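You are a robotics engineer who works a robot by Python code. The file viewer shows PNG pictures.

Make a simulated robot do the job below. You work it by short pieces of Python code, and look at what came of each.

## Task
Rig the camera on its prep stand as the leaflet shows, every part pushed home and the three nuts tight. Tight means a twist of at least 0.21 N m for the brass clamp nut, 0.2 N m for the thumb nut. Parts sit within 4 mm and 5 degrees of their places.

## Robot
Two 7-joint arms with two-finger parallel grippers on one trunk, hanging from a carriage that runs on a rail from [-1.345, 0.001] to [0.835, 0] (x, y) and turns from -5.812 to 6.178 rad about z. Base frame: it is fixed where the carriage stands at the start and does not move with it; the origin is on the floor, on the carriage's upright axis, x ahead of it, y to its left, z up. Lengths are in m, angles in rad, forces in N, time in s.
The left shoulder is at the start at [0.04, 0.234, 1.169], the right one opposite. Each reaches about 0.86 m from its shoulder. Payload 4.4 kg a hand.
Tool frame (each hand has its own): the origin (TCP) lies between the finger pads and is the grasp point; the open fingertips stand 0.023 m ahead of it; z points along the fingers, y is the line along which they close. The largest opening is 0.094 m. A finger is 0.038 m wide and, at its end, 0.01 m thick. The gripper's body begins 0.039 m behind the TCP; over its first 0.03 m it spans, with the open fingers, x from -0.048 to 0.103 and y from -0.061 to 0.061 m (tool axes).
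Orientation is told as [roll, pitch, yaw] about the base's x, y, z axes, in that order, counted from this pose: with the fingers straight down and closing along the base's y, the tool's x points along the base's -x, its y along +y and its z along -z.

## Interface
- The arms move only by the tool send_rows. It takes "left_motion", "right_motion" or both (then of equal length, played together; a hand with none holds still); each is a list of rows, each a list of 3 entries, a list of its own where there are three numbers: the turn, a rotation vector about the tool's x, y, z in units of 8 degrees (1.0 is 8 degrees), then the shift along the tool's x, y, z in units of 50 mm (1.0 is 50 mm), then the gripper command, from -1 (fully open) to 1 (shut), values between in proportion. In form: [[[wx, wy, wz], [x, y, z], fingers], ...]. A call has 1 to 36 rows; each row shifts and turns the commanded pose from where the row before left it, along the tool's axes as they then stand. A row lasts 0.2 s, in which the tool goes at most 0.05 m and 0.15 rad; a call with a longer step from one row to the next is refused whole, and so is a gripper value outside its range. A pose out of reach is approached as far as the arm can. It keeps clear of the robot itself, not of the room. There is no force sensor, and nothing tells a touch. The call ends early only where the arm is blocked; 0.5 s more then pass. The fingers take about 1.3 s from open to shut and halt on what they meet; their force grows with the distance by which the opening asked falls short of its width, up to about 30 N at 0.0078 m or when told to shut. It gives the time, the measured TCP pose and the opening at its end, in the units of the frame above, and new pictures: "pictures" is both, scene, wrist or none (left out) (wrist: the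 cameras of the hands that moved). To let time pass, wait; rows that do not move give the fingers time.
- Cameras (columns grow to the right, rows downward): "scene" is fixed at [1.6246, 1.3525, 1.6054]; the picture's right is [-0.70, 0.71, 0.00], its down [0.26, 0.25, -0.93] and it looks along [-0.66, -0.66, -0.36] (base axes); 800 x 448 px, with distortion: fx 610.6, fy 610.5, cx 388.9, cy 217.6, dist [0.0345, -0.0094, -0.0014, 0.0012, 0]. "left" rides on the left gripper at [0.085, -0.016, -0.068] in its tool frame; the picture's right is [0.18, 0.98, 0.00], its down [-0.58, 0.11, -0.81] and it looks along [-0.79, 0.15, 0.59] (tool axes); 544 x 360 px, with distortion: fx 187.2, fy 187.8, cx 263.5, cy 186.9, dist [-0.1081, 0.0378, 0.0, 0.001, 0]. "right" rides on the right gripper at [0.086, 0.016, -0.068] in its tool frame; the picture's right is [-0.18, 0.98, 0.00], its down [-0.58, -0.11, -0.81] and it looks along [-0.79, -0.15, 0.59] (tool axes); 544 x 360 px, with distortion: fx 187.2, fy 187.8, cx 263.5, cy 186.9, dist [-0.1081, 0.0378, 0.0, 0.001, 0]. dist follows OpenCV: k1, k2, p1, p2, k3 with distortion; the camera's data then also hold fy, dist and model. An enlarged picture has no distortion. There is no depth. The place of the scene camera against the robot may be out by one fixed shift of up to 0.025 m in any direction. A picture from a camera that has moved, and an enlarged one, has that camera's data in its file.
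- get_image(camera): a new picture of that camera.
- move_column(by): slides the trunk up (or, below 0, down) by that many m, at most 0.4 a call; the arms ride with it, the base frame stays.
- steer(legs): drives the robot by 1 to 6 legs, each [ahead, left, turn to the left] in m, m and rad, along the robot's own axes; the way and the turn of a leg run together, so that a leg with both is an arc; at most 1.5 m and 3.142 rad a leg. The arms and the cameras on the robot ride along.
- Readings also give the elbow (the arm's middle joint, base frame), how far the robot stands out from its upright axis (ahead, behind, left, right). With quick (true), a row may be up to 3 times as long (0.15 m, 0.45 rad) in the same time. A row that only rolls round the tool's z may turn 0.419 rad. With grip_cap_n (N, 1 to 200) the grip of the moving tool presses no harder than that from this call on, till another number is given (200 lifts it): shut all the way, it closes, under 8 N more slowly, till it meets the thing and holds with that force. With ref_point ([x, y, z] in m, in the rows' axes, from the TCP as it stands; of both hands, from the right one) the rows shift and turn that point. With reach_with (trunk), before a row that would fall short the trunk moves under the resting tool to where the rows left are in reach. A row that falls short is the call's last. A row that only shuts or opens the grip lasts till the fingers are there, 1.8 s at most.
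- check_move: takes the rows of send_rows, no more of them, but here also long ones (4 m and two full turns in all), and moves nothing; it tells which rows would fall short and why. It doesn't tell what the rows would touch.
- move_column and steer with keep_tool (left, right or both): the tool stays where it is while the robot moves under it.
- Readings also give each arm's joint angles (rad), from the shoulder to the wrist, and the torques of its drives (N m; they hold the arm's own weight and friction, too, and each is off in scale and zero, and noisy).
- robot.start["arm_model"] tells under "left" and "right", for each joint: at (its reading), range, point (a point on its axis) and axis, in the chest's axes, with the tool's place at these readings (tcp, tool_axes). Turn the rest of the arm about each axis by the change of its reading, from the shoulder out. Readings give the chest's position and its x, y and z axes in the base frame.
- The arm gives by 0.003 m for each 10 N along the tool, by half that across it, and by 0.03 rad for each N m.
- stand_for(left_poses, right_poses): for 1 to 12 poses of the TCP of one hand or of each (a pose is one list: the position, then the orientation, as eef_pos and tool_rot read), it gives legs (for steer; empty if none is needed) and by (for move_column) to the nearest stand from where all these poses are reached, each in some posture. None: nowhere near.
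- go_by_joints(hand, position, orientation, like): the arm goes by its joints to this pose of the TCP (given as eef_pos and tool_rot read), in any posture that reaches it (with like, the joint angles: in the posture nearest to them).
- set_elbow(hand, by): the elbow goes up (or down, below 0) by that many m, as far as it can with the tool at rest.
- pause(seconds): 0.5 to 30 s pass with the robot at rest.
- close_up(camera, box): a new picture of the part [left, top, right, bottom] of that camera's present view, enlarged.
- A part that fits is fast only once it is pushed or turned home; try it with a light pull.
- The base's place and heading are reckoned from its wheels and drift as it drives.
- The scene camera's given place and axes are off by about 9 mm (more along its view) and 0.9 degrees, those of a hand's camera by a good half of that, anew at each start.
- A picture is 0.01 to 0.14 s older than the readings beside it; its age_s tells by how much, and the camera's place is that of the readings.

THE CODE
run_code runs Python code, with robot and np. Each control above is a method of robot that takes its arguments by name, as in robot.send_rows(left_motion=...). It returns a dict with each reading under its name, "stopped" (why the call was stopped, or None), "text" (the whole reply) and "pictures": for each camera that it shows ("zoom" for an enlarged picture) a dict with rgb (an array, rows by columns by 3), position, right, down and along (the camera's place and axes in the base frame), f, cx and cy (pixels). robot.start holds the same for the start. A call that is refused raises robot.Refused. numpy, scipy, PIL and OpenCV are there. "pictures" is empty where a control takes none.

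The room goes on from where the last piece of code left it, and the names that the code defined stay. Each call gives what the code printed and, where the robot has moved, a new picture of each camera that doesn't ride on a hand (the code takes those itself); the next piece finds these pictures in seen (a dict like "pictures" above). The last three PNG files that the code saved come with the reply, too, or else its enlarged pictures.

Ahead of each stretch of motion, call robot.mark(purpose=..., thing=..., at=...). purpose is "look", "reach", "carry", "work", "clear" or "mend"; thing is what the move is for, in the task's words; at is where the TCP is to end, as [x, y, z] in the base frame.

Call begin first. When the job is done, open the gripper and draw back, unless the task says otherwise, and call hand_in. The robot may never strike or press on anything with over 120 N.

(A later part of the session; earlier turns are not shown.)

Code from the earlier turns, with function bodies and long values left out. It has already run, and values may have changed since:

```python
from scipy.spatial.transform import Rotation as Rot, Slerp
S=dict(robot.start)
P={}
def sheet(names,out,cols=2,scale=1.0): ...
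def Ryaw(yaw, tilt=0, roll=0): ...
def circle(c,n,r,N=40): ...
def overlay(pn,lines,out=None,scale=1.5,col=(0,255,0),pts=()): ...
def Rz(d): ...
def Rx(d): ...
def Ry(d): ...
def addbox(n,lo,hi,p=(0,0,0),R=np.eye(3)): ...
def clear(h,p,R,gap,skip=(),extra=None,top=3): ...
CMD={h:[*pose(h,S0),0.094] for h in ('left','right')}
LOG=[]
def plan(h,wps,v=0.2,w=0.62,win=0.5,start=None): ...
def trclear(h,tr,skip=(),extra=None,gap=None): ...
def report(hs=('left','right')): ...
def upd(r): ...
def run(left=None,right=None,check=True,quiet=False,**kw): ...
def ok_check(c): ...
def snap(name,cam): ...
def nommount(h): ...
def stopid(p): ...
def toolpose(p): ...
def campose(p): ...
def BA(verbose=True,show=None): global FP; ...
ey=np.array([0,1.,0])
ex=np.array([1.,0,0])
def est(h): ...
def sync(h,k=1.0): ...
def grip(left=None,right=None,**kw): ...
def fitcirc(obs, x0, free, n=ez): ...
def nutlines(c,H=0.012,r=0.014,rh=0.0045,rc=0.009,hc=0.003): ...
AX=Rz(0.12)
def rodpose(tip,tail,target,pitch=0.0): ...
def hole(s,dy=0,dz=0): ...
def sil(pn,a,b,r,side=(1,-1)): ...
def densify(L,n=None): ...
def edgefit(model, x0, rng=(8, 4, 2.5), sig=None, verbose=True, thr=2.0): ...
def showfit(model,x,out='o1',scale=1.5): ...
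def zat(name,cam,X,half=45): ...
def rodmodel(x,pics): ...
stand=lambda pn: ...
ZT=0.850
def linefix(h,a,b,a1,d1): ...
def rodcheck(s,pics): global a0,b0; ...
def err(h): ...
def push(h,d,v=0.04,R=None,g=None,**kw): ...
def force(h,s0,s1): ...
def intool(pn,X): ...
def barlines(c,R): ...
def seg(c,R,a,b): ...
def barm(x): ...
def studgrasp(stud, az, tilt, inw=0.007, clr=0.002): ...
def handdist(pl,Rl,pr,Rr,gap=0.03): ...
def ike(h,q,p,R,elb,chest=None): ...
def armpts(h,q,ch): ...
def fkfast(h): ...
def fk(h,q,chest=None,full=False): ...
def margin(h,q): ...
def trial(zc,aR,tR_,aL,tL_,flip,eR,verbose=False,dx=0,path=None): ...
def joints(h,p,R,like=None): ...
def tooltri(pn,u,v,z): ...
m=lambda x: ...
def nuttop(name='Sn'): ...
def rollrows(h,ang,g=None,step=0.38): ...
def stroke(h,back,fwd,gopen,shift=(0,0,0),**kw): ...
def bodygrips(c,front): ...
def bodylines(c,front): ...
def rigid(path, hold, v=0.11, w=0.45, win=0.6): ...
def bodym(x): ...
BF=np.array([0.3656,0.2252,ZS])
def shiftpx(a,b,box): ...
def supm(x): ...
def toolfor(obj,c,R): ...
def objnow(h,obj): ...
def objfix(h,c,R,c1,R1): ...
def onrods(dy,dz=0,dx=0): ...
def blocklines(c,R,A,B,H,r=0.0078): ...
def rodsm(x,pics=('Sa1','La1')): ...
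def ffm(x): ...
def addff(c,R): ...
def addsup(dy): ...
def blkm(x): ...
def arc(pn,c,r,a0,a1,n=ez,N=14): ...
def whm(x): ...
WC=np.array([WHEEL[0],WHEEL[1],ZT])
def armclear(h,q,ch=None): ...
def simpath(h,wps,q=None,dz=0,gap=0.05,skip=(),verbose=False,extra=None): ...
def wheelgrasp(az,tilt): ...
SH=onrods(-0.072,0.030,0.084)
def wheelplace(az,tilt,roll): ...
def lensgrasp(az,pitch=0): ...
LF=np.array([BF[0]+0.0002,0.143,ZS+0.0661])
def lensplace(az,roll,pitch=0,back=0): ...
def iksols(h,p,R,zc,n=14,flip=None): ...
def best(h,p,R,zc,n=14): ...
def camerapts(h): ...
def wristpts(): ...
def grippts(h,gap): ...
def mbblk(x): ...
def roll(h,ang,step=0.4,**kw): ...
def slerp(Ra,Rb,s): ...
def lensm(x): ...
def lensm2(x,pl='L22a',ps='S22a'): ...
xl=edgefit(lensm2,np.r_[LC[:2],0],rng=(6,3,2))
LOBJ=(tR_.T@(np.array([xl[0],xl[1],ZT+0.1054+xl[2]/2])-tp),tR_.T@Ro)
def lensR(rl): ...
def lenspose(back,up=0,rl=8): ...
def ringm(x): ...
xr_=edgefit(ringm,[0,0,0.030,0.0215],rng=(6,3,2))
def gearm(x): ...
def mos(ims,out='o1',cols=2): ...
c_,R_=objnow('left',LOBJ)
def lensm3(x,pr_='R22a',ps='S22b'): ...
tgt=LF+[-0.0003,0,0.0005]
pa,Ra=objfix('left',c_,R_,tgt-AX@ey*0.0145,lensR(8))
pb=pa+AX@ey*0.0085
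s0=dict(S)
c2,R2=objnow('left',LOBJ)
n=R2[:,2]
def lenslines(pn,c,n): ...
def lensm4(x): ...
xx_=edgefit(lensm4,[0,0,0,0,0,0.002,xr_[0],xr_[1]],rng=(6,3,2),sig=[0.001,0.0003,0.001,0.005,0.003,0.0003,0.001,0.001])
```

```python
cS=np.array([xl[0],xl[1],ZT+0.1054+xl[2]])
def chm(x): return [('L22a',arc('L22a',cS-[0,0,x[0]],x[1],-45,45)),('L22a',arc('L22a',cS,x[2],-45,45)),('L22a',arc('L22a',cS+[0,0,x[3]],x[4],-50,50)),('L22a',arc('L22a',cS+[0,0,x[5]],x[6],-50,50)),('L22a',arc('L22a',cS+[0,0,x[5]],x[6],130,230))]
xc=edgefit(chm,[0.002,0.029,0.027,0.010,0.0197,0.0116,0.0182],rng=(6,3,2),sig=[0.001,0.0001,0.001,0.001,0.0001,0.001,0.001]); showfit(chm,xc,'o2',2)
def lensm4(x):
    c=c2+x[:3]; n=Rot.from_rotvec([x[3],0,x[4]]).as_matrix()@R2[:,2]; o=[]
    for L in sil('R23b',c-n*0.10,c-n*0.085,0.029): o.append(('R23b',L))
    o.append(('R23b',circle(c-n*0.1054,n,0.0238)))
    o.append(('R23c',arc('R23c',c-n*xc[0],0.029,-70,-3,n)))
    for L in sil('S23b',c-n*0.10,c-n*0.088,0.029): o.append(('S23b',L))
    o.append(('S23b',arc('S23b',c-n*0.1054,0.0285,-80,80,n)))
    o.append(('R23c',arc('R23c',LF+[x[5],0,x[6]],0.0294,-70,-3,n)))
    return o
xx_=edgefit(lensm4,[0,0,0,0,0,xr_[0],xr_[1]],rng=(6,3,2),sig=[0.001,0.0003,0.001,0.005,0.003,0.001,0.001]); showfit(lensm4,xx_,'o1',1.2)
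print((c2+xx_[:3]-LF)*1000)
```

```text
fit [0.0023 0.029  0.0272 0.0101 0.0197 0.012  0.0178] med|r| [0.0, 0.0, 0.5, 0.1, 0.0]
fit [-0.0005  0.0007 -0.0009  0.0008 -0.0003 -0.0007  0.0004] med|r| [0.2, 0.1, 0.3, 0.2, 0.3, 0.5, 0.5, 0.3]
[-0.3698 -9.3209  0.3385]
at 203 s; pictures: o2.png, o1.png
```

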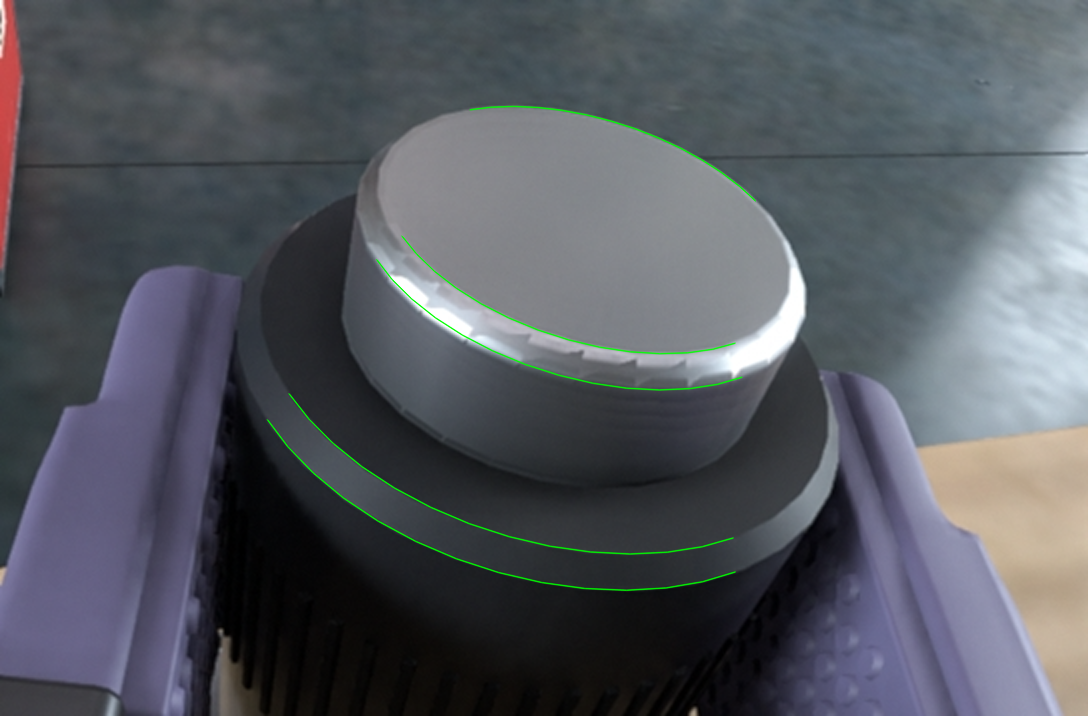

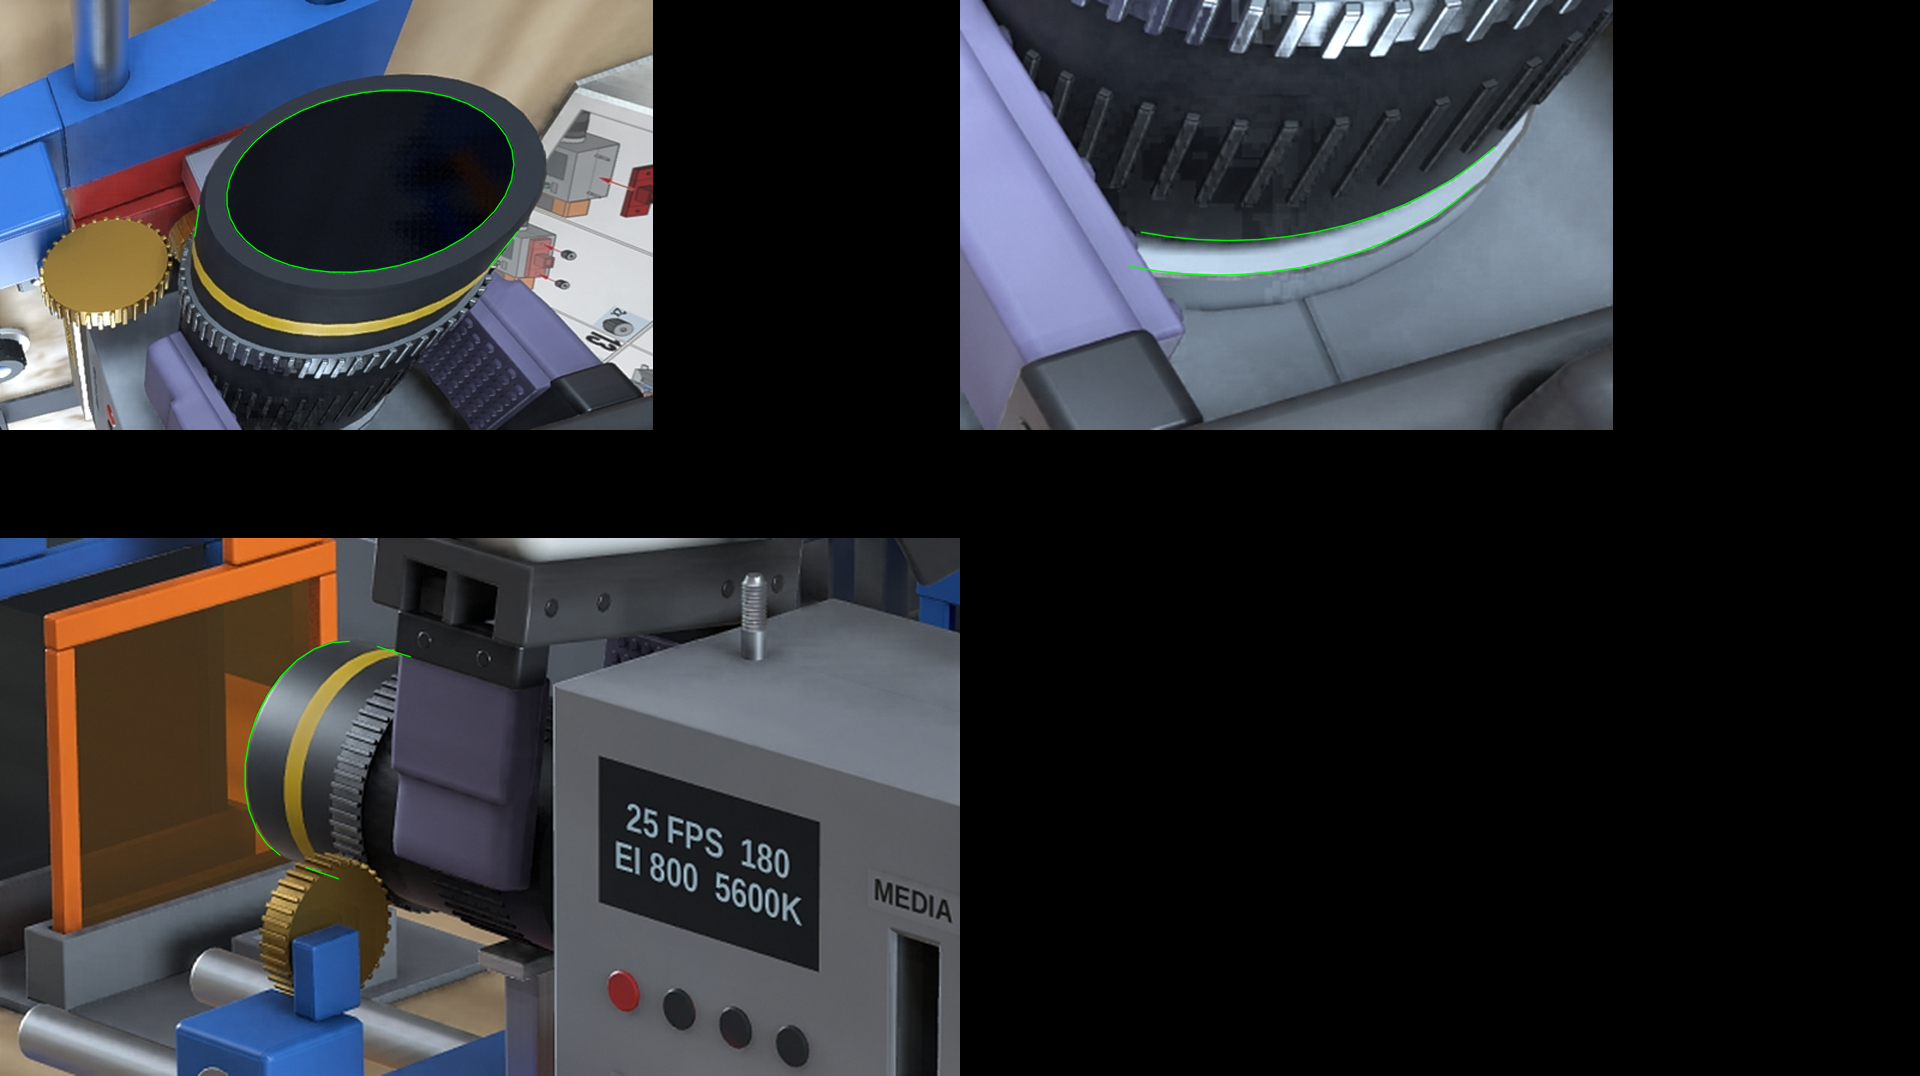

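```python
zat('Sb0','scene',BF+[0.048,0,0.04],32)
def pushrot(h,d,rv,about,v=0.012,T=0.5):
    p,R,g=CMD[h]; Q=Rot.from_rotvec(rv).as_matrix(); about=np.array(about)
    return run(**{h:plan(h,[dict(p=about+Q@(p-about)+np.array(d),R=Q@R,v=v,T=T)],win=0.2)},quiet=True)
pushrot('left',AX@ey*0.0025+[-0.0003,0,0],[0.016,0,0],LF)
c3,R3=objnow('left',LOBJ); print('lens',(c3-LF)*1000,R3[:,2],err('left'),force('left',s0,S),S['left_joint torques'])
zat('Sb1','scene',BF+[0.048,0,0.04],32); print(shiftpx('Sb0','Sb1',(330,60,520,300)) if True else '')
sheet(['Sb0','Sb1'],'o1')
```

```text
lens [-0.481  -3.8683  0.267 ] [-0.0055  0.9999  0.0107] [-0.6145 -0.6834  0.679 ] [ 2.8  2.2 -4.3 -0.1  0.2  0. ] [13.79, 3.13, 5.05, 3.55, -0.44, -0.18, 0.26]
[0.05 0.04]
at 204 s; pictures: scene, o1.png
```

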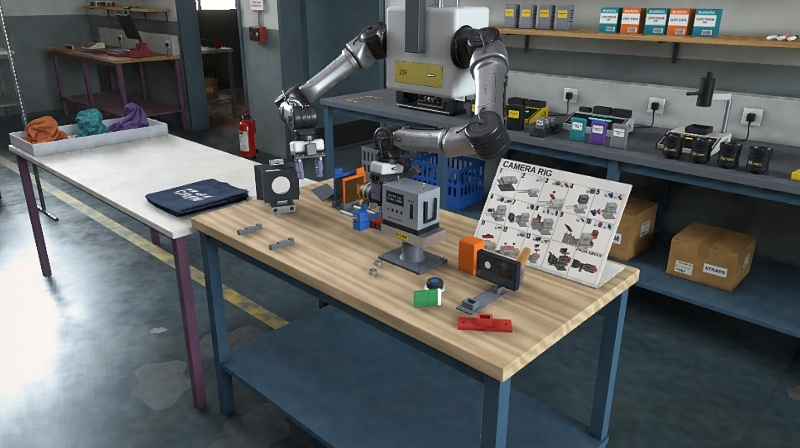

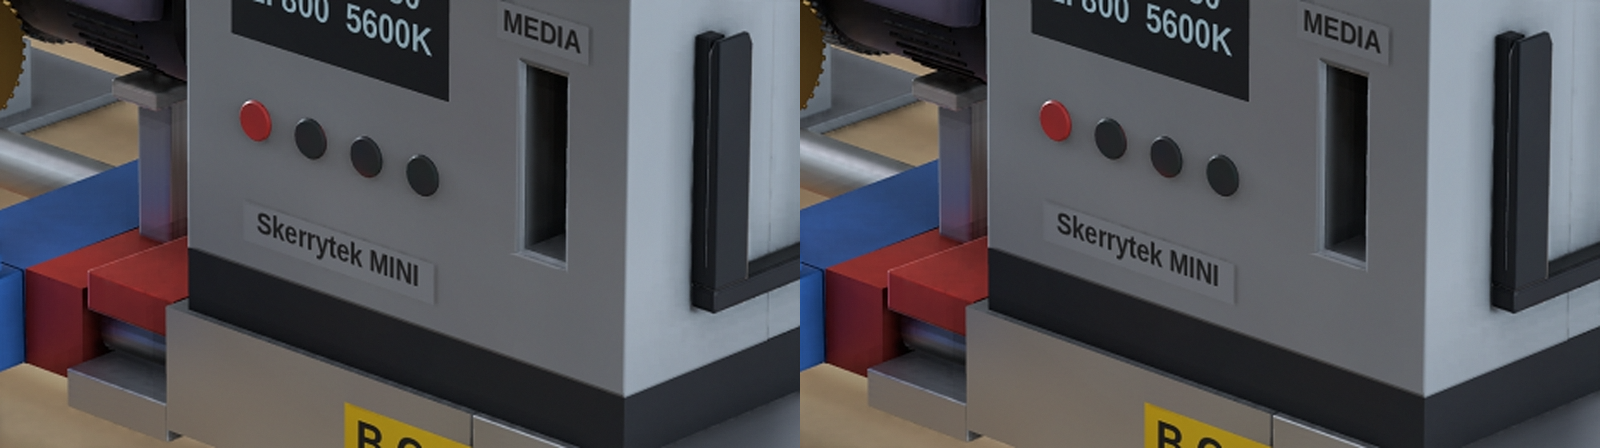

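```python
pushrot('left',AX@ey*0.008,[-0.003,0,0],LF)
c3,R3=objnow('left',LOBJ); print('lens',(c3-LF)*1000,R3[:,2],err('left'),force('left',s0,S),S['left_joint torques'])
zat('Sb1','scene',BF+[0.048,0,0.04],32); print(shiftpx('Sb0','Sb1',(330,60,520,300)))
zat('R24c','right',LF+[0,-0.005,0.025],26); zat('S24b','scene',LF+[0,-0.06,0],38); zat('R24b','right',c3+[0,-0.09,0],80)
n=AX@ey
mos([overlay('R24c',[circle(LF+[xr_[0],0,xr_[1]],AX@ey,0.0294)],None,1.3),overlay('S24b',lenslines('S24b',LF,n),None,1),overlay('R24b',lenslines('R24b',LF,n),None,1.3)])
```

```text
lens [ 0.7207 -1.4048  1.7769] [-0.0031  1.      0.0064] [ 0.5191 -6.1961  2.2047] [ 0.  11.7  1.1  0.1  0.3 -0.1] [13.45, 6.92, 5.03, 3.38, -0.13, -1.97, 0.07]
[0.15 0.22]
at 205 s; pictures: scene, o1.png
```

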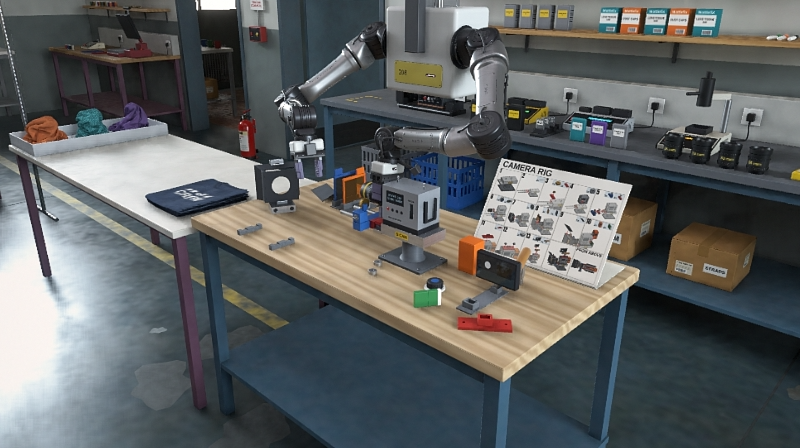

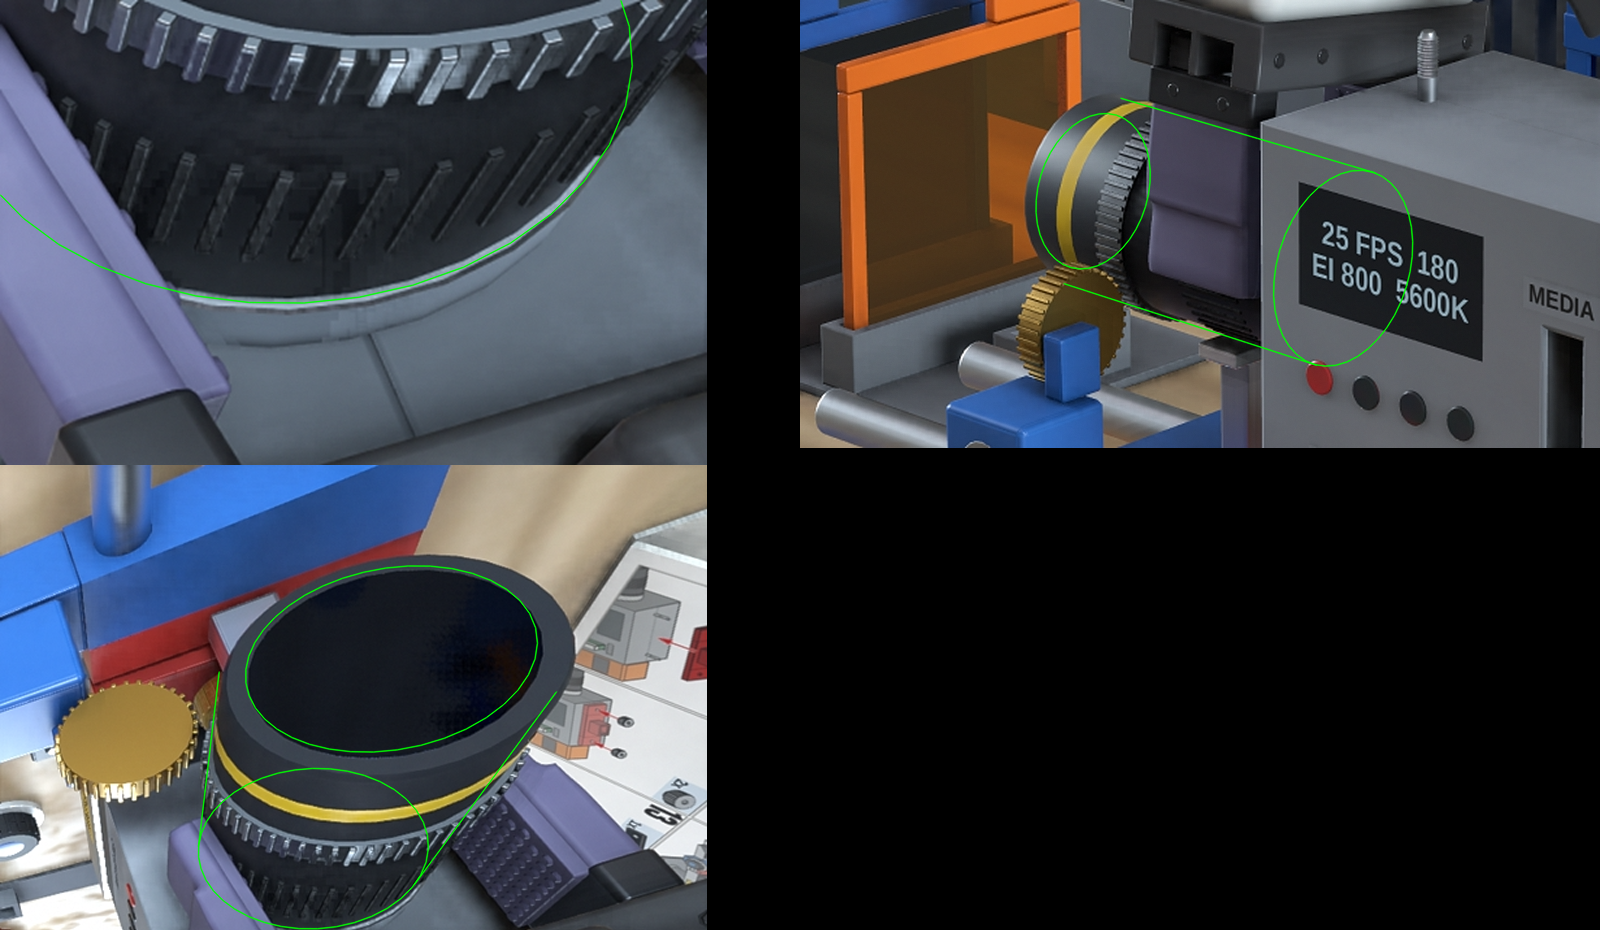

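```python
def lensm5(x,pr_='R24b',ps='S24b',pc='R24c'):
    c=LF+x[:3]; n=Rot.from_rotvec([x[3],0,x[4]]).as_matrix()@AX@ey; o=[]
    for L in sil(pr_,c-n*0.10,c-n*0.085,0.029): o.append((pr_,L))
    o.append((pr_,circle(c-n*0.1054,n,0.0238)))
    o.append((pc,arc(pc,c-n*xc[0],0.029,-70,-3,n)))
    o.append((ps,sil(ps,c-n*0.10,c-n*0.088,0.029)[0]));o.append((ps,sil(ps,c-n*0.10,c-n*0.088,0.029)[1]))
    o.append((ps,arc(ps,c-n*0.1054,0.0285,-80,60,n)))
    return o
x5=edgefit(lensm5,[0,-0.0007,0.0005,0,0],rng=(6,3,2),sig=[0.001,0.002,0.001,0.01,0.01]); showfit(lensm5,x5,'o1',1.2)
# body front face and ring depth from the unobstructed picture
def ringm2(x):
    c=LF+[x[0],0,x[1]]; n=AX@ey
    return [('R21a',circle(c,n,x[2])),('R21a',circle(c,n,x[3])),('R21a',arc('R21a',c+n*x[4],x[5],-70,70,n)),('R21a',arc('R21a',c+n*x[6],x[7],110,250,n)),('R21a',arc('R21a',c+n*0.0015,x[7],110,250,n))]
x6=edgefit(ringm2,np.r_[xr_,0.012,0.030,0.012,0.020],rng=(6,3,2),sig=[.001,.001,.001,.001,.003,.0001,.003,.0001]); showfit(ringm2,x6,'o2',2)
```

```text
fit [-0.0002  0.0001  0.0014 -0.0009  0.0004] med|r| [0.2, 0.5, 0.2, 0.2, None, 0.3, 0.2]
fit [-0.0007  0.0011  0.0294  0.0214  0.012   0.03    0.0127  0.02  ] med|r| [0.2, 0.2, 0.1, 0.5, 0.2]
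at 205 s; pictures: o1.png, o2.png
```

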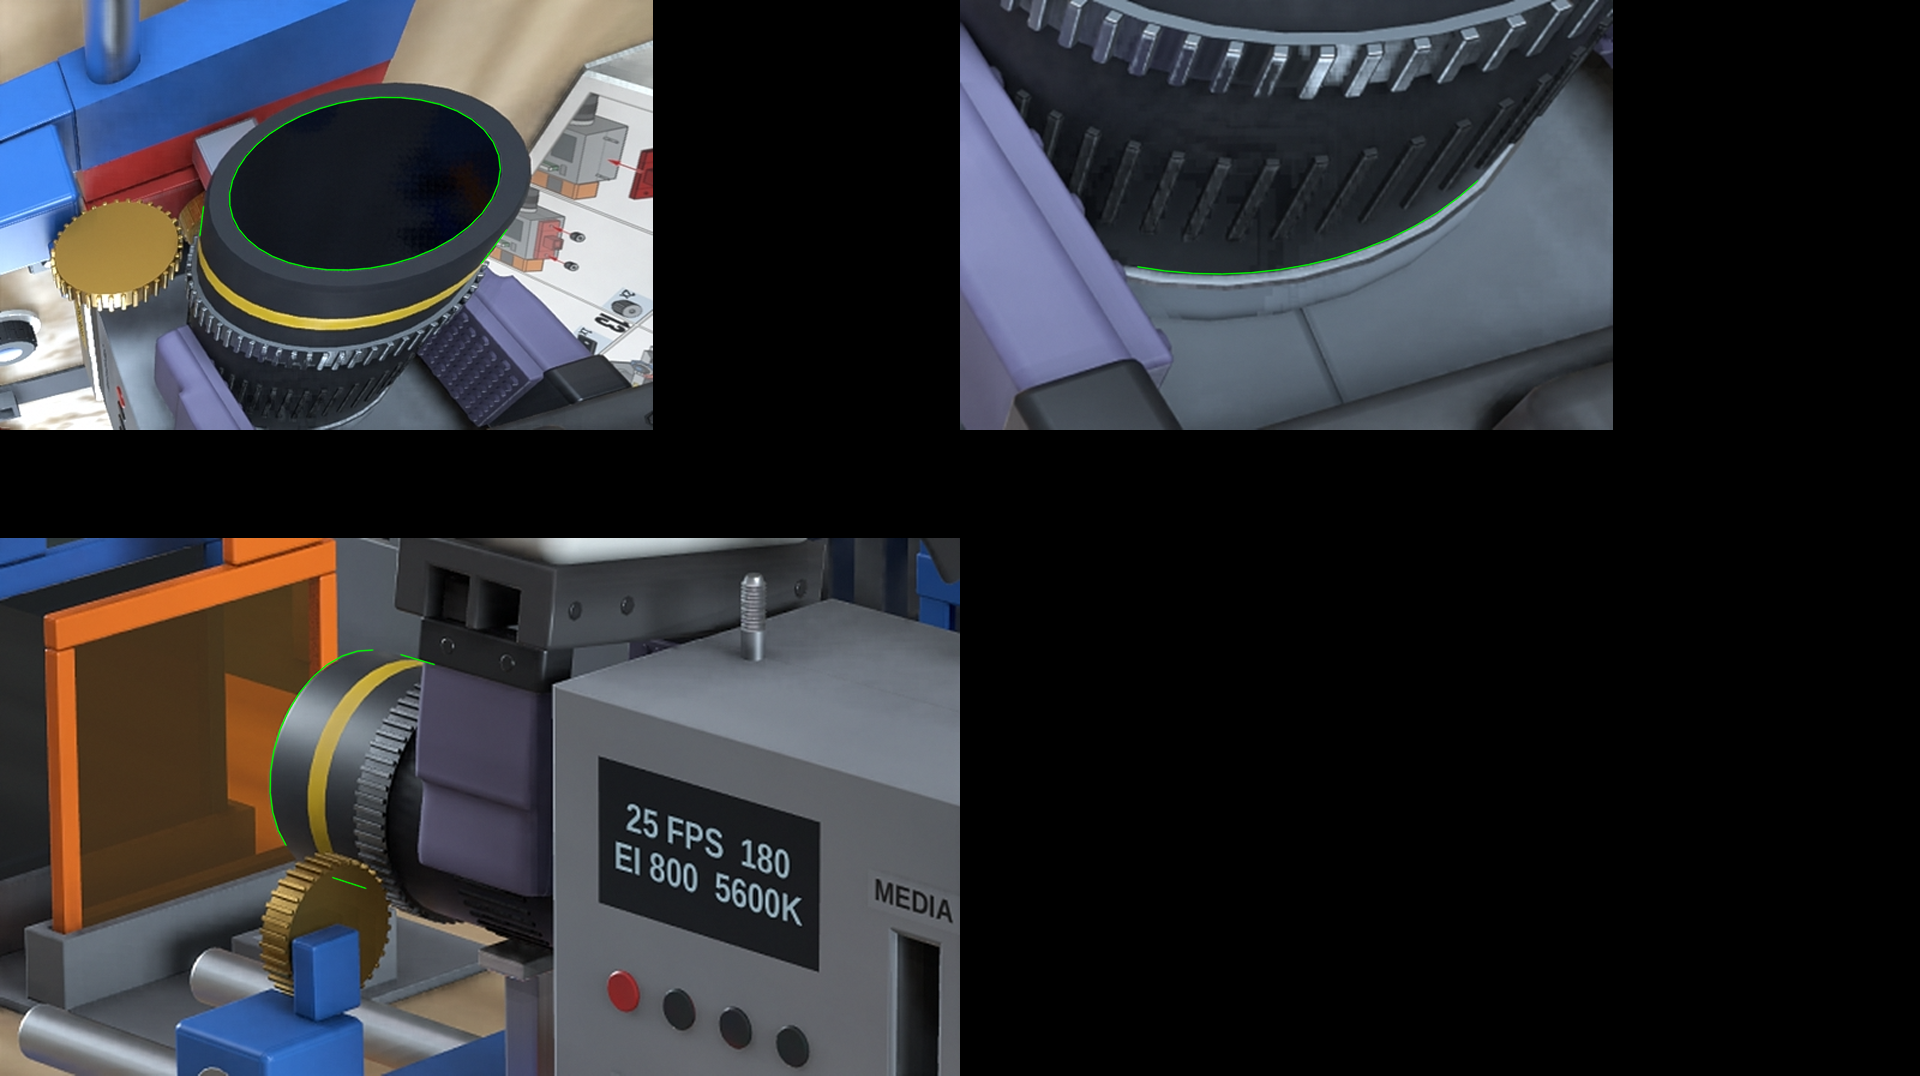

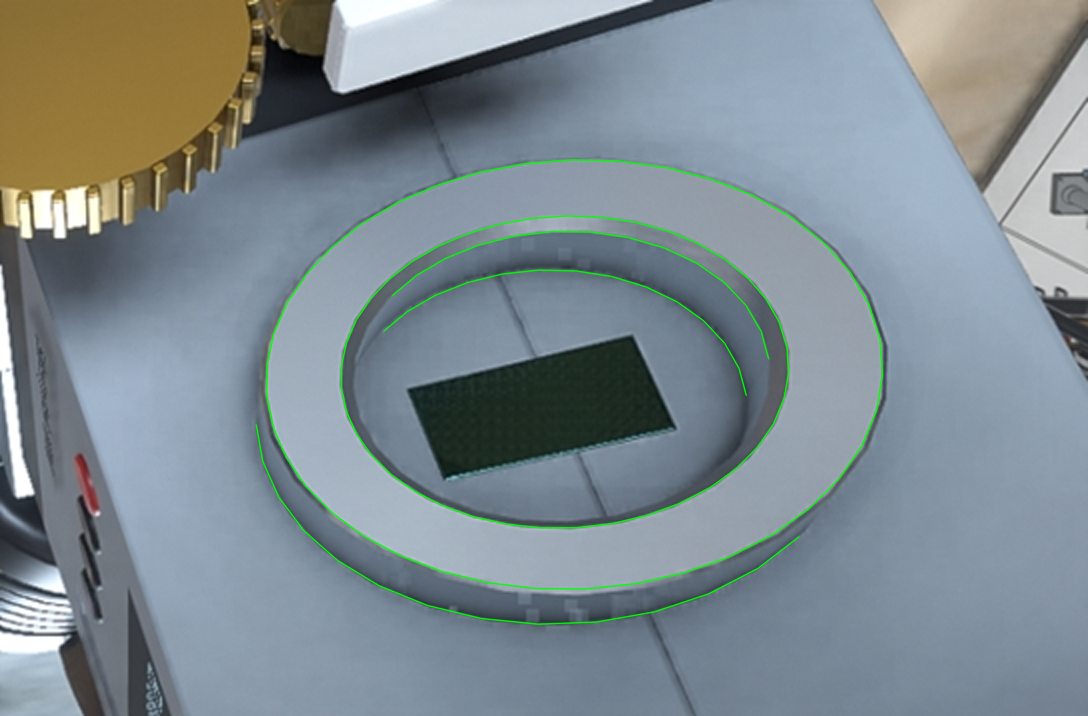

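```python
addbox('lensA',(-0.0295,-0.1055,-0.021),(0.0295,0,0.021),LF,AX); addbox('lensB',(-0.021,-0.1055,-0.0295),(0.021,0,0.0295),LF,AX)
pl_,Rl_=est('left')
for az in (120,135,150):
  for tl in (45,55):
    pw,Rw=wheelgrasp(az,tl); pq,Rq=wheelplace(az,tl,0)
    q1,i1=simpath('left',[(pl_+[0,0,0.1],Rl_),((0.48,0.28,1.15),slerp(Rl_,Rw,0.6)),(pw+[0,0,0.1],Rw),(pw,Rw)])
    q2,i2=simpath('left',[(pw+[0,0,0.06],Rw),((0.54,0.25,1.03),slerp(Rw,Rq,0.45)),(pq+[0.04,0,0],Rq),(pq,Rq)],q=q1)
    print(az,tl,np.round(q1,2),i1,'\n    ',np.round(q2,2),i2,'\n    ',clear('left',pw,Rw,0.058,skip=('wheel',),top=2),clear('left',pq,Rq,0.058,top=2))
```

```text
120 45 [ 0.92  0.5  -1.82  0.89  1.05 -1.51 -0.36] {'err': 0.0, 'lim': 0.23, 'j6': 1.51, 'arm': (-0.005, 'body'), 'trav': 5.0} 
     [ 0.97 -0.4  -1.66  0.03  1.6  -1.81 -3.  ] {'err': 0.1462, 'lim': 0.0, 'j6': 1.57, 'arm': (0.024, 'body'), 'trav': 7.4} 
     [(7.0, 'table', [-0.019, 0.029, 0.023]), (31.1, 'slab', [0.002, -0.049, -0.063])] [(13.6, 'ff2', [-0.019, 0.029, 0.023]), (22.9, 'ff', [-0.01, 0.029, 0.023])]
120 55 [ 0.91  0.36 -1.92  0.67  1.08 -1.59 -0.41] {'err': 0.0, 'lim': 0.2, 'j6': 1.52, 'arm': (-0.028, 'body'), 'trav': 5.7} 
     [ 1.05  0.21 -1.64  0.97  1.67 -1.58 -2.38] {'err': 0.0, 'lim': 0.29, 'j6': 1.56, 'arm': (0.014, 'body'), 'trav': 6.5} 
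     [(7.0, 'table', [-0.019, 0.029, 0.023]), (31.1, 'slab', [0.026, -0.049, -0.063])] [(13.6, 'ff2', [-0.019, -0.029, 0.023]), (24.2, 'ff', [-0.014, -0.029, 0.023])]
135 45 [ 0.92  0.44 -1.79  0.69  1.23 -1.54 -0.32] {'err': 0.0, 'lim': 0.23, 'j6': 1.52, 'arm': (0.004, 'body'), 'trav': 5.2} 
     [ 0.97 -0.4  -1.66  0.03  1.6  -1.81 -3.  ] {'err': 0.1462, 'lim': 0.0, 'j6': 1.6, 'arm': (0.042, 'body'), 'trav': 7.3} 
     [(7.0, 'table', [-0.019, 0.029, 0.023]), (41.5, 'slab', [0.026, -0.049, -0.063])] [(13.6, 'ff2', [-0.019, -0.029, 0.023]), (22.9, 'ff', [-0.01, 0.029, 0.023])]
135 55 [ 0.84  0.12 -1.89  0.04  1.27 -1.57 -0.61] {'err': 0.0023, 'lim': 0.01, 'j6': 1.52, 'arm': (-0.035, 'body'), 'trav': 6.9} 
     [ 1.76 -0.4   2.57  1.18  2.86 -1.32 -2.93] {'err': 1.0871, 'lim': 0.0, 'j6': 1.03, 'arm': (-0.013, 'lensB'), 'trav': 22.3} 
     [(7.0, 'table', [-0.019, 0.029, 0.023]), (39.3, 'foot', [-0.02, -0.043, -0.005])] [(13.6, 'ff2', [-0.019, 0.029, 0.023]), (24.2, 'ff', [-0.014, 0.029, 0.023])]
150 45 [ 0.9   0.35 -1.76  0.41  1.39 -1.56 -0.32] {'err': 0.0, 'lim': 0.23, 'j6': 1.52, 'arm': (0.004, 'body'), 'trav': 5.6} 
     [ 0.98 -0.4  -1.66  0.03  1.6  -1.81 -3.  ] {'err': 0.1461, 'lim': 0.0, 'j6': 1.62, 'arm': (0.058, 'body'), 'trav': 7.3} 
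     [(7.0, 'table', [-0.019, 0.029, 0.023]), (34.0, 'card', [-0.025, 0.047, -0.039])] [(13.6, 'ff2', [-0.019, -0.029, 0.023]), (22.9, 'ff', [-0.01, -0.029, 0.023])]
150 55 [ 0.92  0.3  -1.89  0.38  1.46 -1.69 -0.32] {'err': 0.023, 'lim': 0.04, 'j6': 1.52, 'arm': (-0.007, 'body'), 'trav': 7.2} 
     [ 1.05  0.21 -1.64  0.97  1.67 -1.58 -2.38] {'err': 0.0, 'lim': 0.23, 'j6': 1.58, 'arm': (0.038, 'body'), 'trav': 5.6} 
     [(7.0, 'table', [-0.019, 0.029, 0.023]), (30.5, 'card', [-0.026, 0.049, -0.063])] [(13.6, 'ff2', [-0.019, 0.029, 0.023]), (24.2, 'ff', [-0.014, -0.029, 0.023])]
at 205 s; pictures: none, as the robot has not moved
```

```python
def sleyaw(a0,t0,a1,t1,s): return Ryaw(a0+s*(a1-a0)-180,t0+s*(t1-t0))
for az in (-130,-110,-90,-70,-20,20,60,90,110):
  for tl in (50,):
    pw,Rw=wheelgrasp(az,tl)
    q1,i1=simpath('left',[(pl_+[0,0,0.1],Rl_),((0.48,0.28,1.15),sleyaw(90,8,az,tl,0.5)),(pw+[0,0,0.13],Rw),(pw,Rw)])
    print(az,tl,np.round(q1,2),i1,clear('left',pw,Rw,0.058,skip=('wheel','table'),top=2))
for tl in (45,50,55,60):
  for rl in (-40,-20,0,20,40):
    pq,Rq=wheelplace(0,tl,rl)
    print(tl,rl,np.round(Rq[:,2],2),best('left',pq+[0.02,0,0],Rq,1.45,8),clear('left',pq,Rq,0.058,top=1))
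```

```text
-130 50 [ 0.75  0.49 -0.86  0.29  1.58 -1.71 -3.  ] {'err': 0.8589, 'lim': 0.0, 'j6': 0.39, 'arm': (0.079, 'card'), 'trav': 16.8} [(-3.5, 'card', [-0.049, -0.007, -0.063]), (37.0, 'holder', [-0.049, 0.017, -0.068])]
-110 50 [ 0.67  0.52 -0.62  0.31  1.57 -1.62 -3.  ] {'err': 0.7866, 'lim': 0.0, 'j6': 0.19, 'arm': (0.064, 'mon'), 'trav': 17.9} [(10.4, 'card', [-0.025, -0.047, -0.058]), (29.4, 'holder', [-0.049, 0.017, -0.063])]
-90 50 [ 0.87  0.68 -2.06  0.54 -0.04  1.19 -2.48] {'err': 0.0038, 'lim': 0.0, 'j6': 0.11, 'arm': (0.039, 'mon'), 'trav': 18.0} [(8.5, 'card', [-0.025, -0.047, -0.049]), (29.6, 'holder', [-0.049, -0.017, -0.068])]
-70 50 [ 0.96  0.81 -2.23  0.87  0.36  0.85 -2.52] {'err': 0.0017, 'lim': 0.0, 'j6': 0.1, 'arm': (0.004, 'mon'), 'trav': 13.4} [(-2.9, 'mon', [-0.04, 0.033, -0.162]), (27.7, 'card', [-0.015, -0.047, -0.039])]
-20 50 [ 0.35  0.98 -1.21  1.35 -1.24 -0.14 -0.81] {'err': 0.0, 'lim': 0.23, 'j6': 0.14, 'arm': (0.0, 'mon'), 'trav': 10.9} [(-1.3, 'batt', [-0.039, 0.017, -0.138]), (0.7, 'mon', [-0.01, -0.035, -0.125])]
20 50 [ 0.79  0.89 -1.91  1.49 -0.31 -0.93 -0.86] {'err': 0.0, 'lim': 0.23, 'j6': 0.93, 'arm': (0.004, 'batt'), 'trav': 7.1} [(-2.9, 'slab', [-0.04, 0.033, -0.162]), (-1.7, 'body_v', [-0.003, 0.05, -0.174])]
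60 50 [ 0.88  0.7  -1.96  1.38  0.27 -1.34 -0.63] {'err': 0.0, 'lim': 0.23, 'j6': 1.34, 'arm': (-0.053, 'body_v'), 'trav': 5.6} [(-39.8, 'body', [-0.017, -0.007, -0.201]), (-29.6, 'body_v', [0.009, -0.017, -0.201])]
90 50 [ 0.92  0.57 -1.92  1.15  0.68 -1.48 -0.47] {'err': 0.0, 'lim': 0.23, 'j6': 1.48, 'arm': (-0.035, 'body'), 'trav': 5.1} [(-5.0, 'body', [-0.004, -0.052, -0.162]), (-4.1, 'slab', [-0.017, -0.049, -0.097])]
110 50 [ 0.92  0.48 -1.88  0.93  0.94 -1.53 -0.4 ] {'err': 0.0, 'lim': 0.23, 'j6': 1.52, 'arm': (-0.022, 'body'), 'trav': 5.2} [(21.4, 'slab', [0.017, -0.049, -0.082]), (33.3, 'body', [0.012, -0.049, -0.097])]
45 -40 [-0.71 -0.46 -0.54] lim 0.05 arm 0.056 body q [ 1.08  0.03 -2.14  0.37  2.69 -1.63  2.95] [(8.7, 'ff2', [-0.019, 0.029, 0.023])]
45 -20 [-0.71 -0.24 -0.66] lim 0.12 arm 0.049 body q [ 0.95  0.06 -1.28  0.51  1.63 -1.77 -2.89] [(11.0, 'ff2', [-0.019, 0.029, 0.023])]
45 0 [-0.71 -0.   -0.71] lim 0.30 arm 0.073 body q [ 1.09 -0.04 -1.92  0.42  2.02 -1.71 -2.7 ] [(13.6, 'ff2', [-0.019, -0.029, 0.023])]
45 20 [-0.71  0.24 -0.66] None [(11.0, 'ff2', [-0.019, -0.029, 0.023])]
45 40 [-0.71  0.45 -0.54] None [(8.7, 'ff2', [-0.019, -0.029, 0.023])]
50 -40 [-0.64 -0.49 -0.59] None [(8.7, 'ff2', [-0.019, 0.029, 0.023])]
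50 -20 [-0.64 -0.26 -0.72] lim 0.22 arm 0.048 bstudR q [ 0.93  0.16 -1.31  0.72  1.65 -1.68 -2.78] [(11.0, 'ff2', [-0.019, 0.029, 0.023])]
50 0 [-0.64 -0.   -0.77] lim 0.37 arm 0.075 body q [ 1.08  0.07 -1.74  0.66  1.82 -1.64 -2.56] [(13.6, 'ff2', [-0.019, 0.029, 0.023])]
50 20 [-0.64  0.26 -0.72] lim 0.21 arm 0.076 body q [ 1.06 -0.11 -1.79  0.4   1.64 -1.8  -2.45] [(11.0, 'ff2', [-0.019, -0.029, 0.023])]
50 40 [-0.64  0.49 -0.59] None [(8.7, 'ff2', [-0.019, -0.029, 0.023])]
55 -40 [-0.57 -0.53 -0.63] lim 0.01 arm 0.016 bstudR q [ 0.8   0.23 -1.03  0.8   1.65 -1.63 -3.  ] [(8.7, 'ff2', [-0.019, 0.029, 0.023])]
55 -20 [-0.57 -0.28 -0.77] lim 0.30 arm 0.048 bstudR q [ 0.93  0.23 -1.34  0.87  1.65 -1.58 -2.7 ] [(11.0, 'ff2', [-0.019, 0.029, 0.023])]
55 0 [-0.57 -0.   -0.82] lim 0.40 arm 0.096 body q [ 1.21  0.1  -2.03  0.82  2.05 -1.44 -2.52] [(13.6, 'ff2', [-0.019, 0.029, 0.023])]
55 20 [-0.57  0.28 -0.77] lim 0.34 arm 0.095 body q [ 1.19 -0.06 -2.15  0.63  1.97 -1.61 -2.35] [(11.0, 'ff2', [-0.019, -0.029, 0.023])]
55 40 [-0.57  0.53 -0.63] None [(8.7, 'ff2', [-0.019, -0.029, 0.023])]
60 -40 [-0.5  -0.56 -0.66] lim 0.07 arm 0.016 bstudR q [ 0.8   0.3  -1.12  0.93  1.71 -1.5  -2.94] [(8.7, 'ff2', [-0.019, 0.029, 0.023])]
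60 -20 [-0.5  -0.3  -0.81] lim 0.35 arm 0.070 body q [ 1.05  0.3  -1.62  0.99  1.85 -1.36 -2.65] [(11.0, 'ff2', [-0.019, 0.029, 0.023])]
60 0 [-0.5  -0.   -0.87] lim 0.40 arm 0.068 bstudR q [ 1.01  0.2  -1.51  0.95  1.51 -1.59 -2.39] [(13.6, 'ff2', [-0.019, 0.029, 0.023])]
60 20 [-0.5   0.3  -0.81] lim 0.40 arm 0.097 body q [ 1.2   0.   -2.06  0.79  1.83 -1.57 -2.25] [(11.0, 'ff2', [-0.019, -0.029, 0.023])]
60 40 [-0.5   0.56 -0.66] lim 0.16 arm 0.091 bstudF q [ 1.09 -0.24 -2.17  0.35  1.71 -1.81 -2.27] [(8.7, 'ff2', [-0.019, -0.029, 0.023])]
at 205 s; pictures: none, as the robot has not moved
```

```python
def wheelgrasp(az,tilt):
    R=Ryaw(az-180,tilt); s=1 if tilt>0 else -1
    return WC+[0,0,0.0065]-R@np.array([-s*0.019,0,0.023])-s*Rz(az)@ex*0.004,R
def wheelplace(az,tilt,rl):
    p,R=wheelgrasp(az,tilt); Q=AX@Rx(rl)@Ry(90)@Rz(-az+(0 if tilt>0 else 180)); return SH+Q@(p-WC),Q@R
for dz in (0,-0.08):
  for az,tl in [(150,55),(165,55),(150,50),(90,-30),(90,-35),(110,-35),(130,-35),(180,-40),(190,-40),(200,-40)]:
    pw,Rw=wheelgrasp(az,tl); pq,Rq=wheelplace(az,tl,0)
    q1,i1=simpath('left',[(pl_+[0,0,0.1],Rl_),((0.48,0.28,1.15),sleyaw(90,8,az,tl,0.5)),(pw+[0,0,0.13],Rw),(pw,Rw)],dz=dz)
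    q2,i2=simpath('left',[(pw+[0,0,0.08],Rw),((0.54,0.27,1.05),slerp(Rw,Rq,0.45)),(pq+[0.03,0,0],Rq),(pq,Rq)],q=q1,dz=dz)
    print(dz,az,tl,np.round(q1,2),i1,'\n    ',np.round(q2,2),i2,'\n    ',[c[:2] for c in clear('left',pw,Rw,0.058,skip=('wheel',),top=3)],[c[:2] for c in clear('left',pq,Rq,0.058,top=2)])
print([j['range'] for j in robot.start['arm_model']['left']['joints']] if 'joints' in robot.start['arm_model']['left'] else robot.start['arm_model']['left'].keys())
```

```text
0 150 55 [ 0.93  0.34 -1.88  0.46  1.44 -1.69 -0.27] {'err': 0.0215, 'lim': 0.13, 'j6': 1.52, 'arm': (-0.001, 'body'), 'trav': 7.2} 
     [ 1.05  0.21 -1.64  0.97  1.67 -1.58 -2.38] {'err': 0.0, 'lim': 0.21, 'j6': 1.58, 'arm': (0.056, 'body'), 'trav': 5.6} 
     [(7.0, 'table'), (30.5, 'card'), (44.4, 'foot')] [(13.6, 'ff2'), (24.2, 'ff')]
0 165 55 [ 0.96  0.38 -1.94  0.45  1.72 -1.71 -0.14] {'err': 0.0372, 'lim': 0.12, 'j6': 1.52, 'arm': (0.021, 'body'), 'trav': 7.2} 
     [ 1.06  0.21 -1.66  0.97  1.69 -1.57 -2.38] {'err': 0.0, 'lim': 0.19, 'j6': 1.57, 'arm': (0.062, 'body'), 'trav': 5.1} 
     [(7.0, 'table'), (13.6, 'card'), (48.7, 'foot')] [(13.6, 'ff2'), (24.2, 'ff')]
0 150 50 [ 0.9   0.3  -1.82  0.33  1.41 -1.62 -0.35] {'err': 0.0105, 'lim': 0.21, 'j6': 1.52, 'arm': (-0.006, 'body'), 'trav': 6.1} 
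     [ 1.04  0.16 -1.64  0.85  1.73 -1.65 -2.45] {'err': 0.0, 'lim': 0.26, 'j6': 1.65, 'arm': (0.064, 'body'), 'trav': 6.5} 
     [(7.0, 'table'), (32.5, 'card'), (44.6, 'foot')] [(13.6, 'ff2'), (23.6, 'ff')]
0 90 -30 [ 0.64  0.85 -1.27  1.    1.93 -0.93 -1.83] {'err': 0.0, 'lim': 0.23, 'j6': 0.93, 'arm': (0.059, 'mon'), 'trav': 7.1} 
     [ 1.11 -0.05 -2.18  0.45  2.39 -1.83  0.43] {'err': 0.0514, 'lim': 0.04, 'j6': 0.93, 'arm': (0.061, 'body'), 'trav': 10.7} 
     [(7.0, 'table'), (19.2, 'holder'), (27.7, 'card')] [(13.6, 'ff2'), (20.1, 'ff')]
0 90 -35 [ 0.61  0.82 -1.21  0.92  2.03 -1.   -1.94] {'err': 0.0, 'lim': 0.23, 'j6': 0.98, 'arm': (0.053, 'mon'), 'trav': 7.5} 
     [ 0.99 -0.23 -2.13  0.03  2.22 -1.94  0.23] {'err': 0.0329, 'lim': 0.0, 'j6': 0.99, 'arm': (0.051, 'body'), 'trav': 10.5} 
     [(7.0, 'table'), (9.9, 'holder'), (22.9, 'card')] [(13.6, 'ff2'), (21.1, 'ff')]
0 110 -35 [ 0.52  0.9  -1.16  1.08  2.03 -0.74 -1.63] {'err': 0.0, 'lim': 0.23, 'j6': 0.72, 'arm': (0.034, 'mon'), 'trav': 7.4} 
     [ 1.04 -0.13 -2.06  0.2   2.2  -1.88  0.33] {'err': 0.0493, 'lim': 0.12, 'j6': 0.73, 'arm': (0.053, 'body'), 'trav': 10.4} 
     [(0.6, 'mon'), (7.0, 'table'), (10.1, 'holder')] [(13.6, 'ff2'), (21.1, 'ff')]
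0 130 -35 [ 0.47  0.95 -1.17  1.22  1.91 -0.46 -1.2 ] {'err': 0.0, 'lim': 0.23, 'j6': 0.45, 'arm': (0.019, 'mon'), 'trav': 7.1} 
     [ 1.04 -0.14 -2.07  0.2   2.21 -1.88  0.33] {'err': 0.049, 'lim': 0.0, 'j6': 0.45, 'arm': (0.053, 'body'), 'trav': 9.9} 
     [(-11.9, 'mon'), (7.0, 'table'), (13.0, 'holder')] [(13.6, 'ff2'), (21.1, 'ff')]
0 180 -40 [ 0.31  0.94 -1.09  1.47  0.02 -0.47  1.28] {'err': 0.0, 'lim': 0.23, 'j6': 0.47, 'arm': (0.026, 'batt'), 'trav': 7.6} 
     [ 1.01  0.01 -1.6   0.5   1.74 -1.83  0.51] {'err': 0.0169, 'lim': 0.15, 'j6': 0.55, 'arm': (0.052, 'body'), 'trav': 8.6} 
     [(-7.3, 'batt'), (7.0, 'table'), (22.3, 'mon')] [(13.6, 'ff2'), (22.2, 'ff')]
0 190 -40 [ 0.33  0.92 -1.13  1.49 -0.04 -0.63  1.47] {'err': 0.0, 'lim': 0.23, 'j6': 0.63, 'arm': (0.027, 'batt'), 'trav': 7.5} 
     [ 1.    0.01 -1.55  0.5   1.7  -1.84  0.51] {'err': 0.0168, 'lim': 0.14, 'j6': 0.7, 'arm': (0.04, 'body_v'), 'trav': 8.6} 
     [(-5.1, 'batt'), (7.0, 'table'), (19.2, 'slab')] [(13.6, 'ff2'), (22.2, 'ff')]
0 200 -40 [ 0.37  0.9  -1.17  1.5  -0.05 -0.78  1.63] {'err': 0.0, 'lim': 0.23, 'j6': 0.78, 'arm': (0.015, 'body_v'), 'trav': 7.4} 
     [ 0.99  0.01 -1.52  0.5   1.67 -1.85  0.51] {'err': 0.0168, 'lim': 0.14, 'j6': 0.85, 'arm': (0.023, 'body_v'), 'trav': 8.4} 
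     [(6.3, 'body_v'), (6.8, 'slab'), (7.0, 'table')] [(13.6, 'ff2'), (22.2, 'ff')]
-0.08 150 55 [ 1.1   0.45 -2.03  0.72  1.59 -1.76 -0.17] {'err': 0.0, 'lim': 0.13, 'j6': 1.53, 'arm': (0.016, 'body'), 'trav': 6.6} 
     [ 1.2   0.3  -1.69  1.21  1.8  -1.61 -2.24] {'err': 0.0, 'lim': 0.17, 'j6': 1.61, 'arm': (0.05, 'bstudR'), 'trav': 5.6} 
     [(7.0, 'table'), (30.5, 'card'), (44.4, 'foot')] [(13.6, 'ff2'), (24.2, 'ff')]
-0.08 165 55 [ 1.06  0.4  -2.02  0.49  1.77 -1.81 -0.16] {'err': 0.0, 'lim': 0.12, 'j6': 1.53, 'arm': (0.015, 'body'), 'trav': 7.0} 
     [ 1.19  0.3  -1.67  1.21  1.79 -1.62 -2.24] {'err': 0.0, 'lim': 0.14, 'j6': 1.62, 'arm': (0.047, 'bstudR'), 'trav': 5.8} 
     [(7.0, 'table'), (13.6, 'card'), (48.7, 'foot')] [(13.6, 'ff2'), (24.2, 'ff')]
-0.08 150 50 [ 1.1   0.53 -1.95  0.85  1.54 -1.71 -0.11] {'err': 0.0, 'lim': 0.15, 'j6': 1.53, 'arm': (0.031, 'body'), 'trav': 6.1} 
     [ 1.19  0.27 -1.69  1.12  1.86 -1.67 -2.29] {'err': 0.0, 'lim': 0.21, 'j6': 1.67, 'arm': (0.044, 'bstudR'), 'trav': 5.7} 
     [(7.0, 'table'), (32.5, 'card'), (44.6, 'foot')] [(13.6, 'ff2'), (23.6, 'ff')]
-0.08 90 -30 [ 0.72  1.02 -1.29  1.3   1.88 -0.95 -1.62] {'err': 0.0, 'lim': 0.15, 'j6': 0.95, 'arm': (0.055, 'mon'), 'trav': 7.3} 
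     [ 1.26  0.03 -2.19  0.67  2.45 -1.84  0.53] {'err': 0.0358, 'lim': 0.0, 'j6': 0.98, 'arm': (0.023, 'bstudF'), 'trav': 10.1} 
     [(7.0, 'table'), (19.2, 'holder'), (27.7, 'card')] [(13.6, 'ff2'), (20.1, 'ff')]
-0.08 90 -35 [ 0.68  1.01 -1.24  1.24  1.99 -0.99 -1.74] {'err': 0.0, 'lim': 0.15, 'j6': 0.99, 'arm': (0.049, 'mon'), 'trav': 7.6} 
     [ 1.18  0.13 -1.81  0.81  2.09 -1.85  0.68] {'err': 0.0, 'lim': 0.07, 'j6': 1.01, 'arm': (0.036, 'bstudF'), 'trav': 8.9} 
     [(7.0, 'table'), (9.9, 'holder'), (22.9, 'card')] [(13.6, 'ff2'), (21.1, 'ff')]
-0.08 110 -35 [ 0.61  1.08 -1.23  1.37  1.97 -0.72 -1.4 ] {'err': 0.0, 'lim': 0.15, 'j6': 0.72, 'arm': (0.033, 'mon'), 'trav': 7.5} 
     [ 1.17  0.13 -1.79  0.81  2.07 -1.86  0.69] {'err': 0.0, 'lim': 0.07, 'j6': 0.74, 'arm': (0.035, 'bstudF'), 'trav': 9.1} 
     [(0.6, 'mon'), (7.0, 'table'), (10.1, 'holder')] [(13.6, 'ff2'), (21.1, 'ff')]
-0.08 130 -35 [ 0.59  1.13 -1.27  1.5   1.76 -0.46 -0.9 ] {'err': 0.0, 'lim': 0.15, 'j6': 0.46, 'arm': (0.019, 'mon'), 'trav': 7.1} 
     [ 1.17  0.14 -1.76  0.81  2.05 -1.87  0.69] {'err': 0.0, 'lim': 0.07, 'j6': 0.48, 'arm': (0.034, 'bstudF'), 'trav': 9.1} 
     [(-11.9, 'mon'), (7.0, 'table'), (13.0, 'holder')] [(13.6, 'ff2'), (21.1, 'ff')]
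-0.08 180 -40 [ 0.46  1.12 -1.23  1.73  0.13 -0.6   1.32] {'err': 0.0, 'lim': 0.15, 'j6': 0.6, 'arm': (0.026, 'batt'), 'trav': 8.0} 
     [ 1.14  0.19 -1.64  0.92  1.91 -1.84  0.76] {'err': 0.0, 'lim': 0.13, 'j6': 0.66, 'arm': (0.026, 'bstudR'), 'trav': 8.4} 
     [(-7.3, 'batt'), (7.0, 'table'), (22.3, 'mon')] [(13.6, 'ff2'), (22.2, 'ff')]
-0.08 190 -40 [ 0.48  1.09 -1.26  1.75  0.08 -0.76  1.49] {'err': 0.0, 'lim': 0.15, 'j6': 0.76, 'arm': (0.027, 'batt'), 'trav': 7.9} 
     [ 1.13  0.19 -1.63  0.92  1.9  -1.84  0.77] {'err': 0.0, 'lim': 0.12, 'j6': 0.82, 'arm': (0.025, 'bstudR'), 'trav': 8.4} 
     [(-5.1, 'batt'), (7.0, 'table'), (19.2, 'slab')] [(13.6, 'ff2'), (22.2, 'ff')]
-0.08 200 -40 [ 0.52  1.06 -1.29  1.76  0.08 -0.92  1.64] {'err': 0.0, 'lim': 0.15, 'j6': 0.92, 'arm': (0.015, 'body_v'), 'trav': 7.8} 
     [ 1.13  0.19 -1.62  0.92  1.9  -1.85  0.77] {'err': 0.0, 'lim': 0.12, 'j6': 0.97, 'arm': (0.023, 'body_v'), 'trav': 8.3} 
     [(6.3, 'body_v'), (6.8, 'slab'), (7.0, 'table')] [(13.6, 'ff2'), (22.2, 'ff')]
dict_keys(['at', 'range', 'point', 'axis', 'slides', 'tcp', 'tool_axes'])
at 205 s; pictures: none, as the robot has not moved
```

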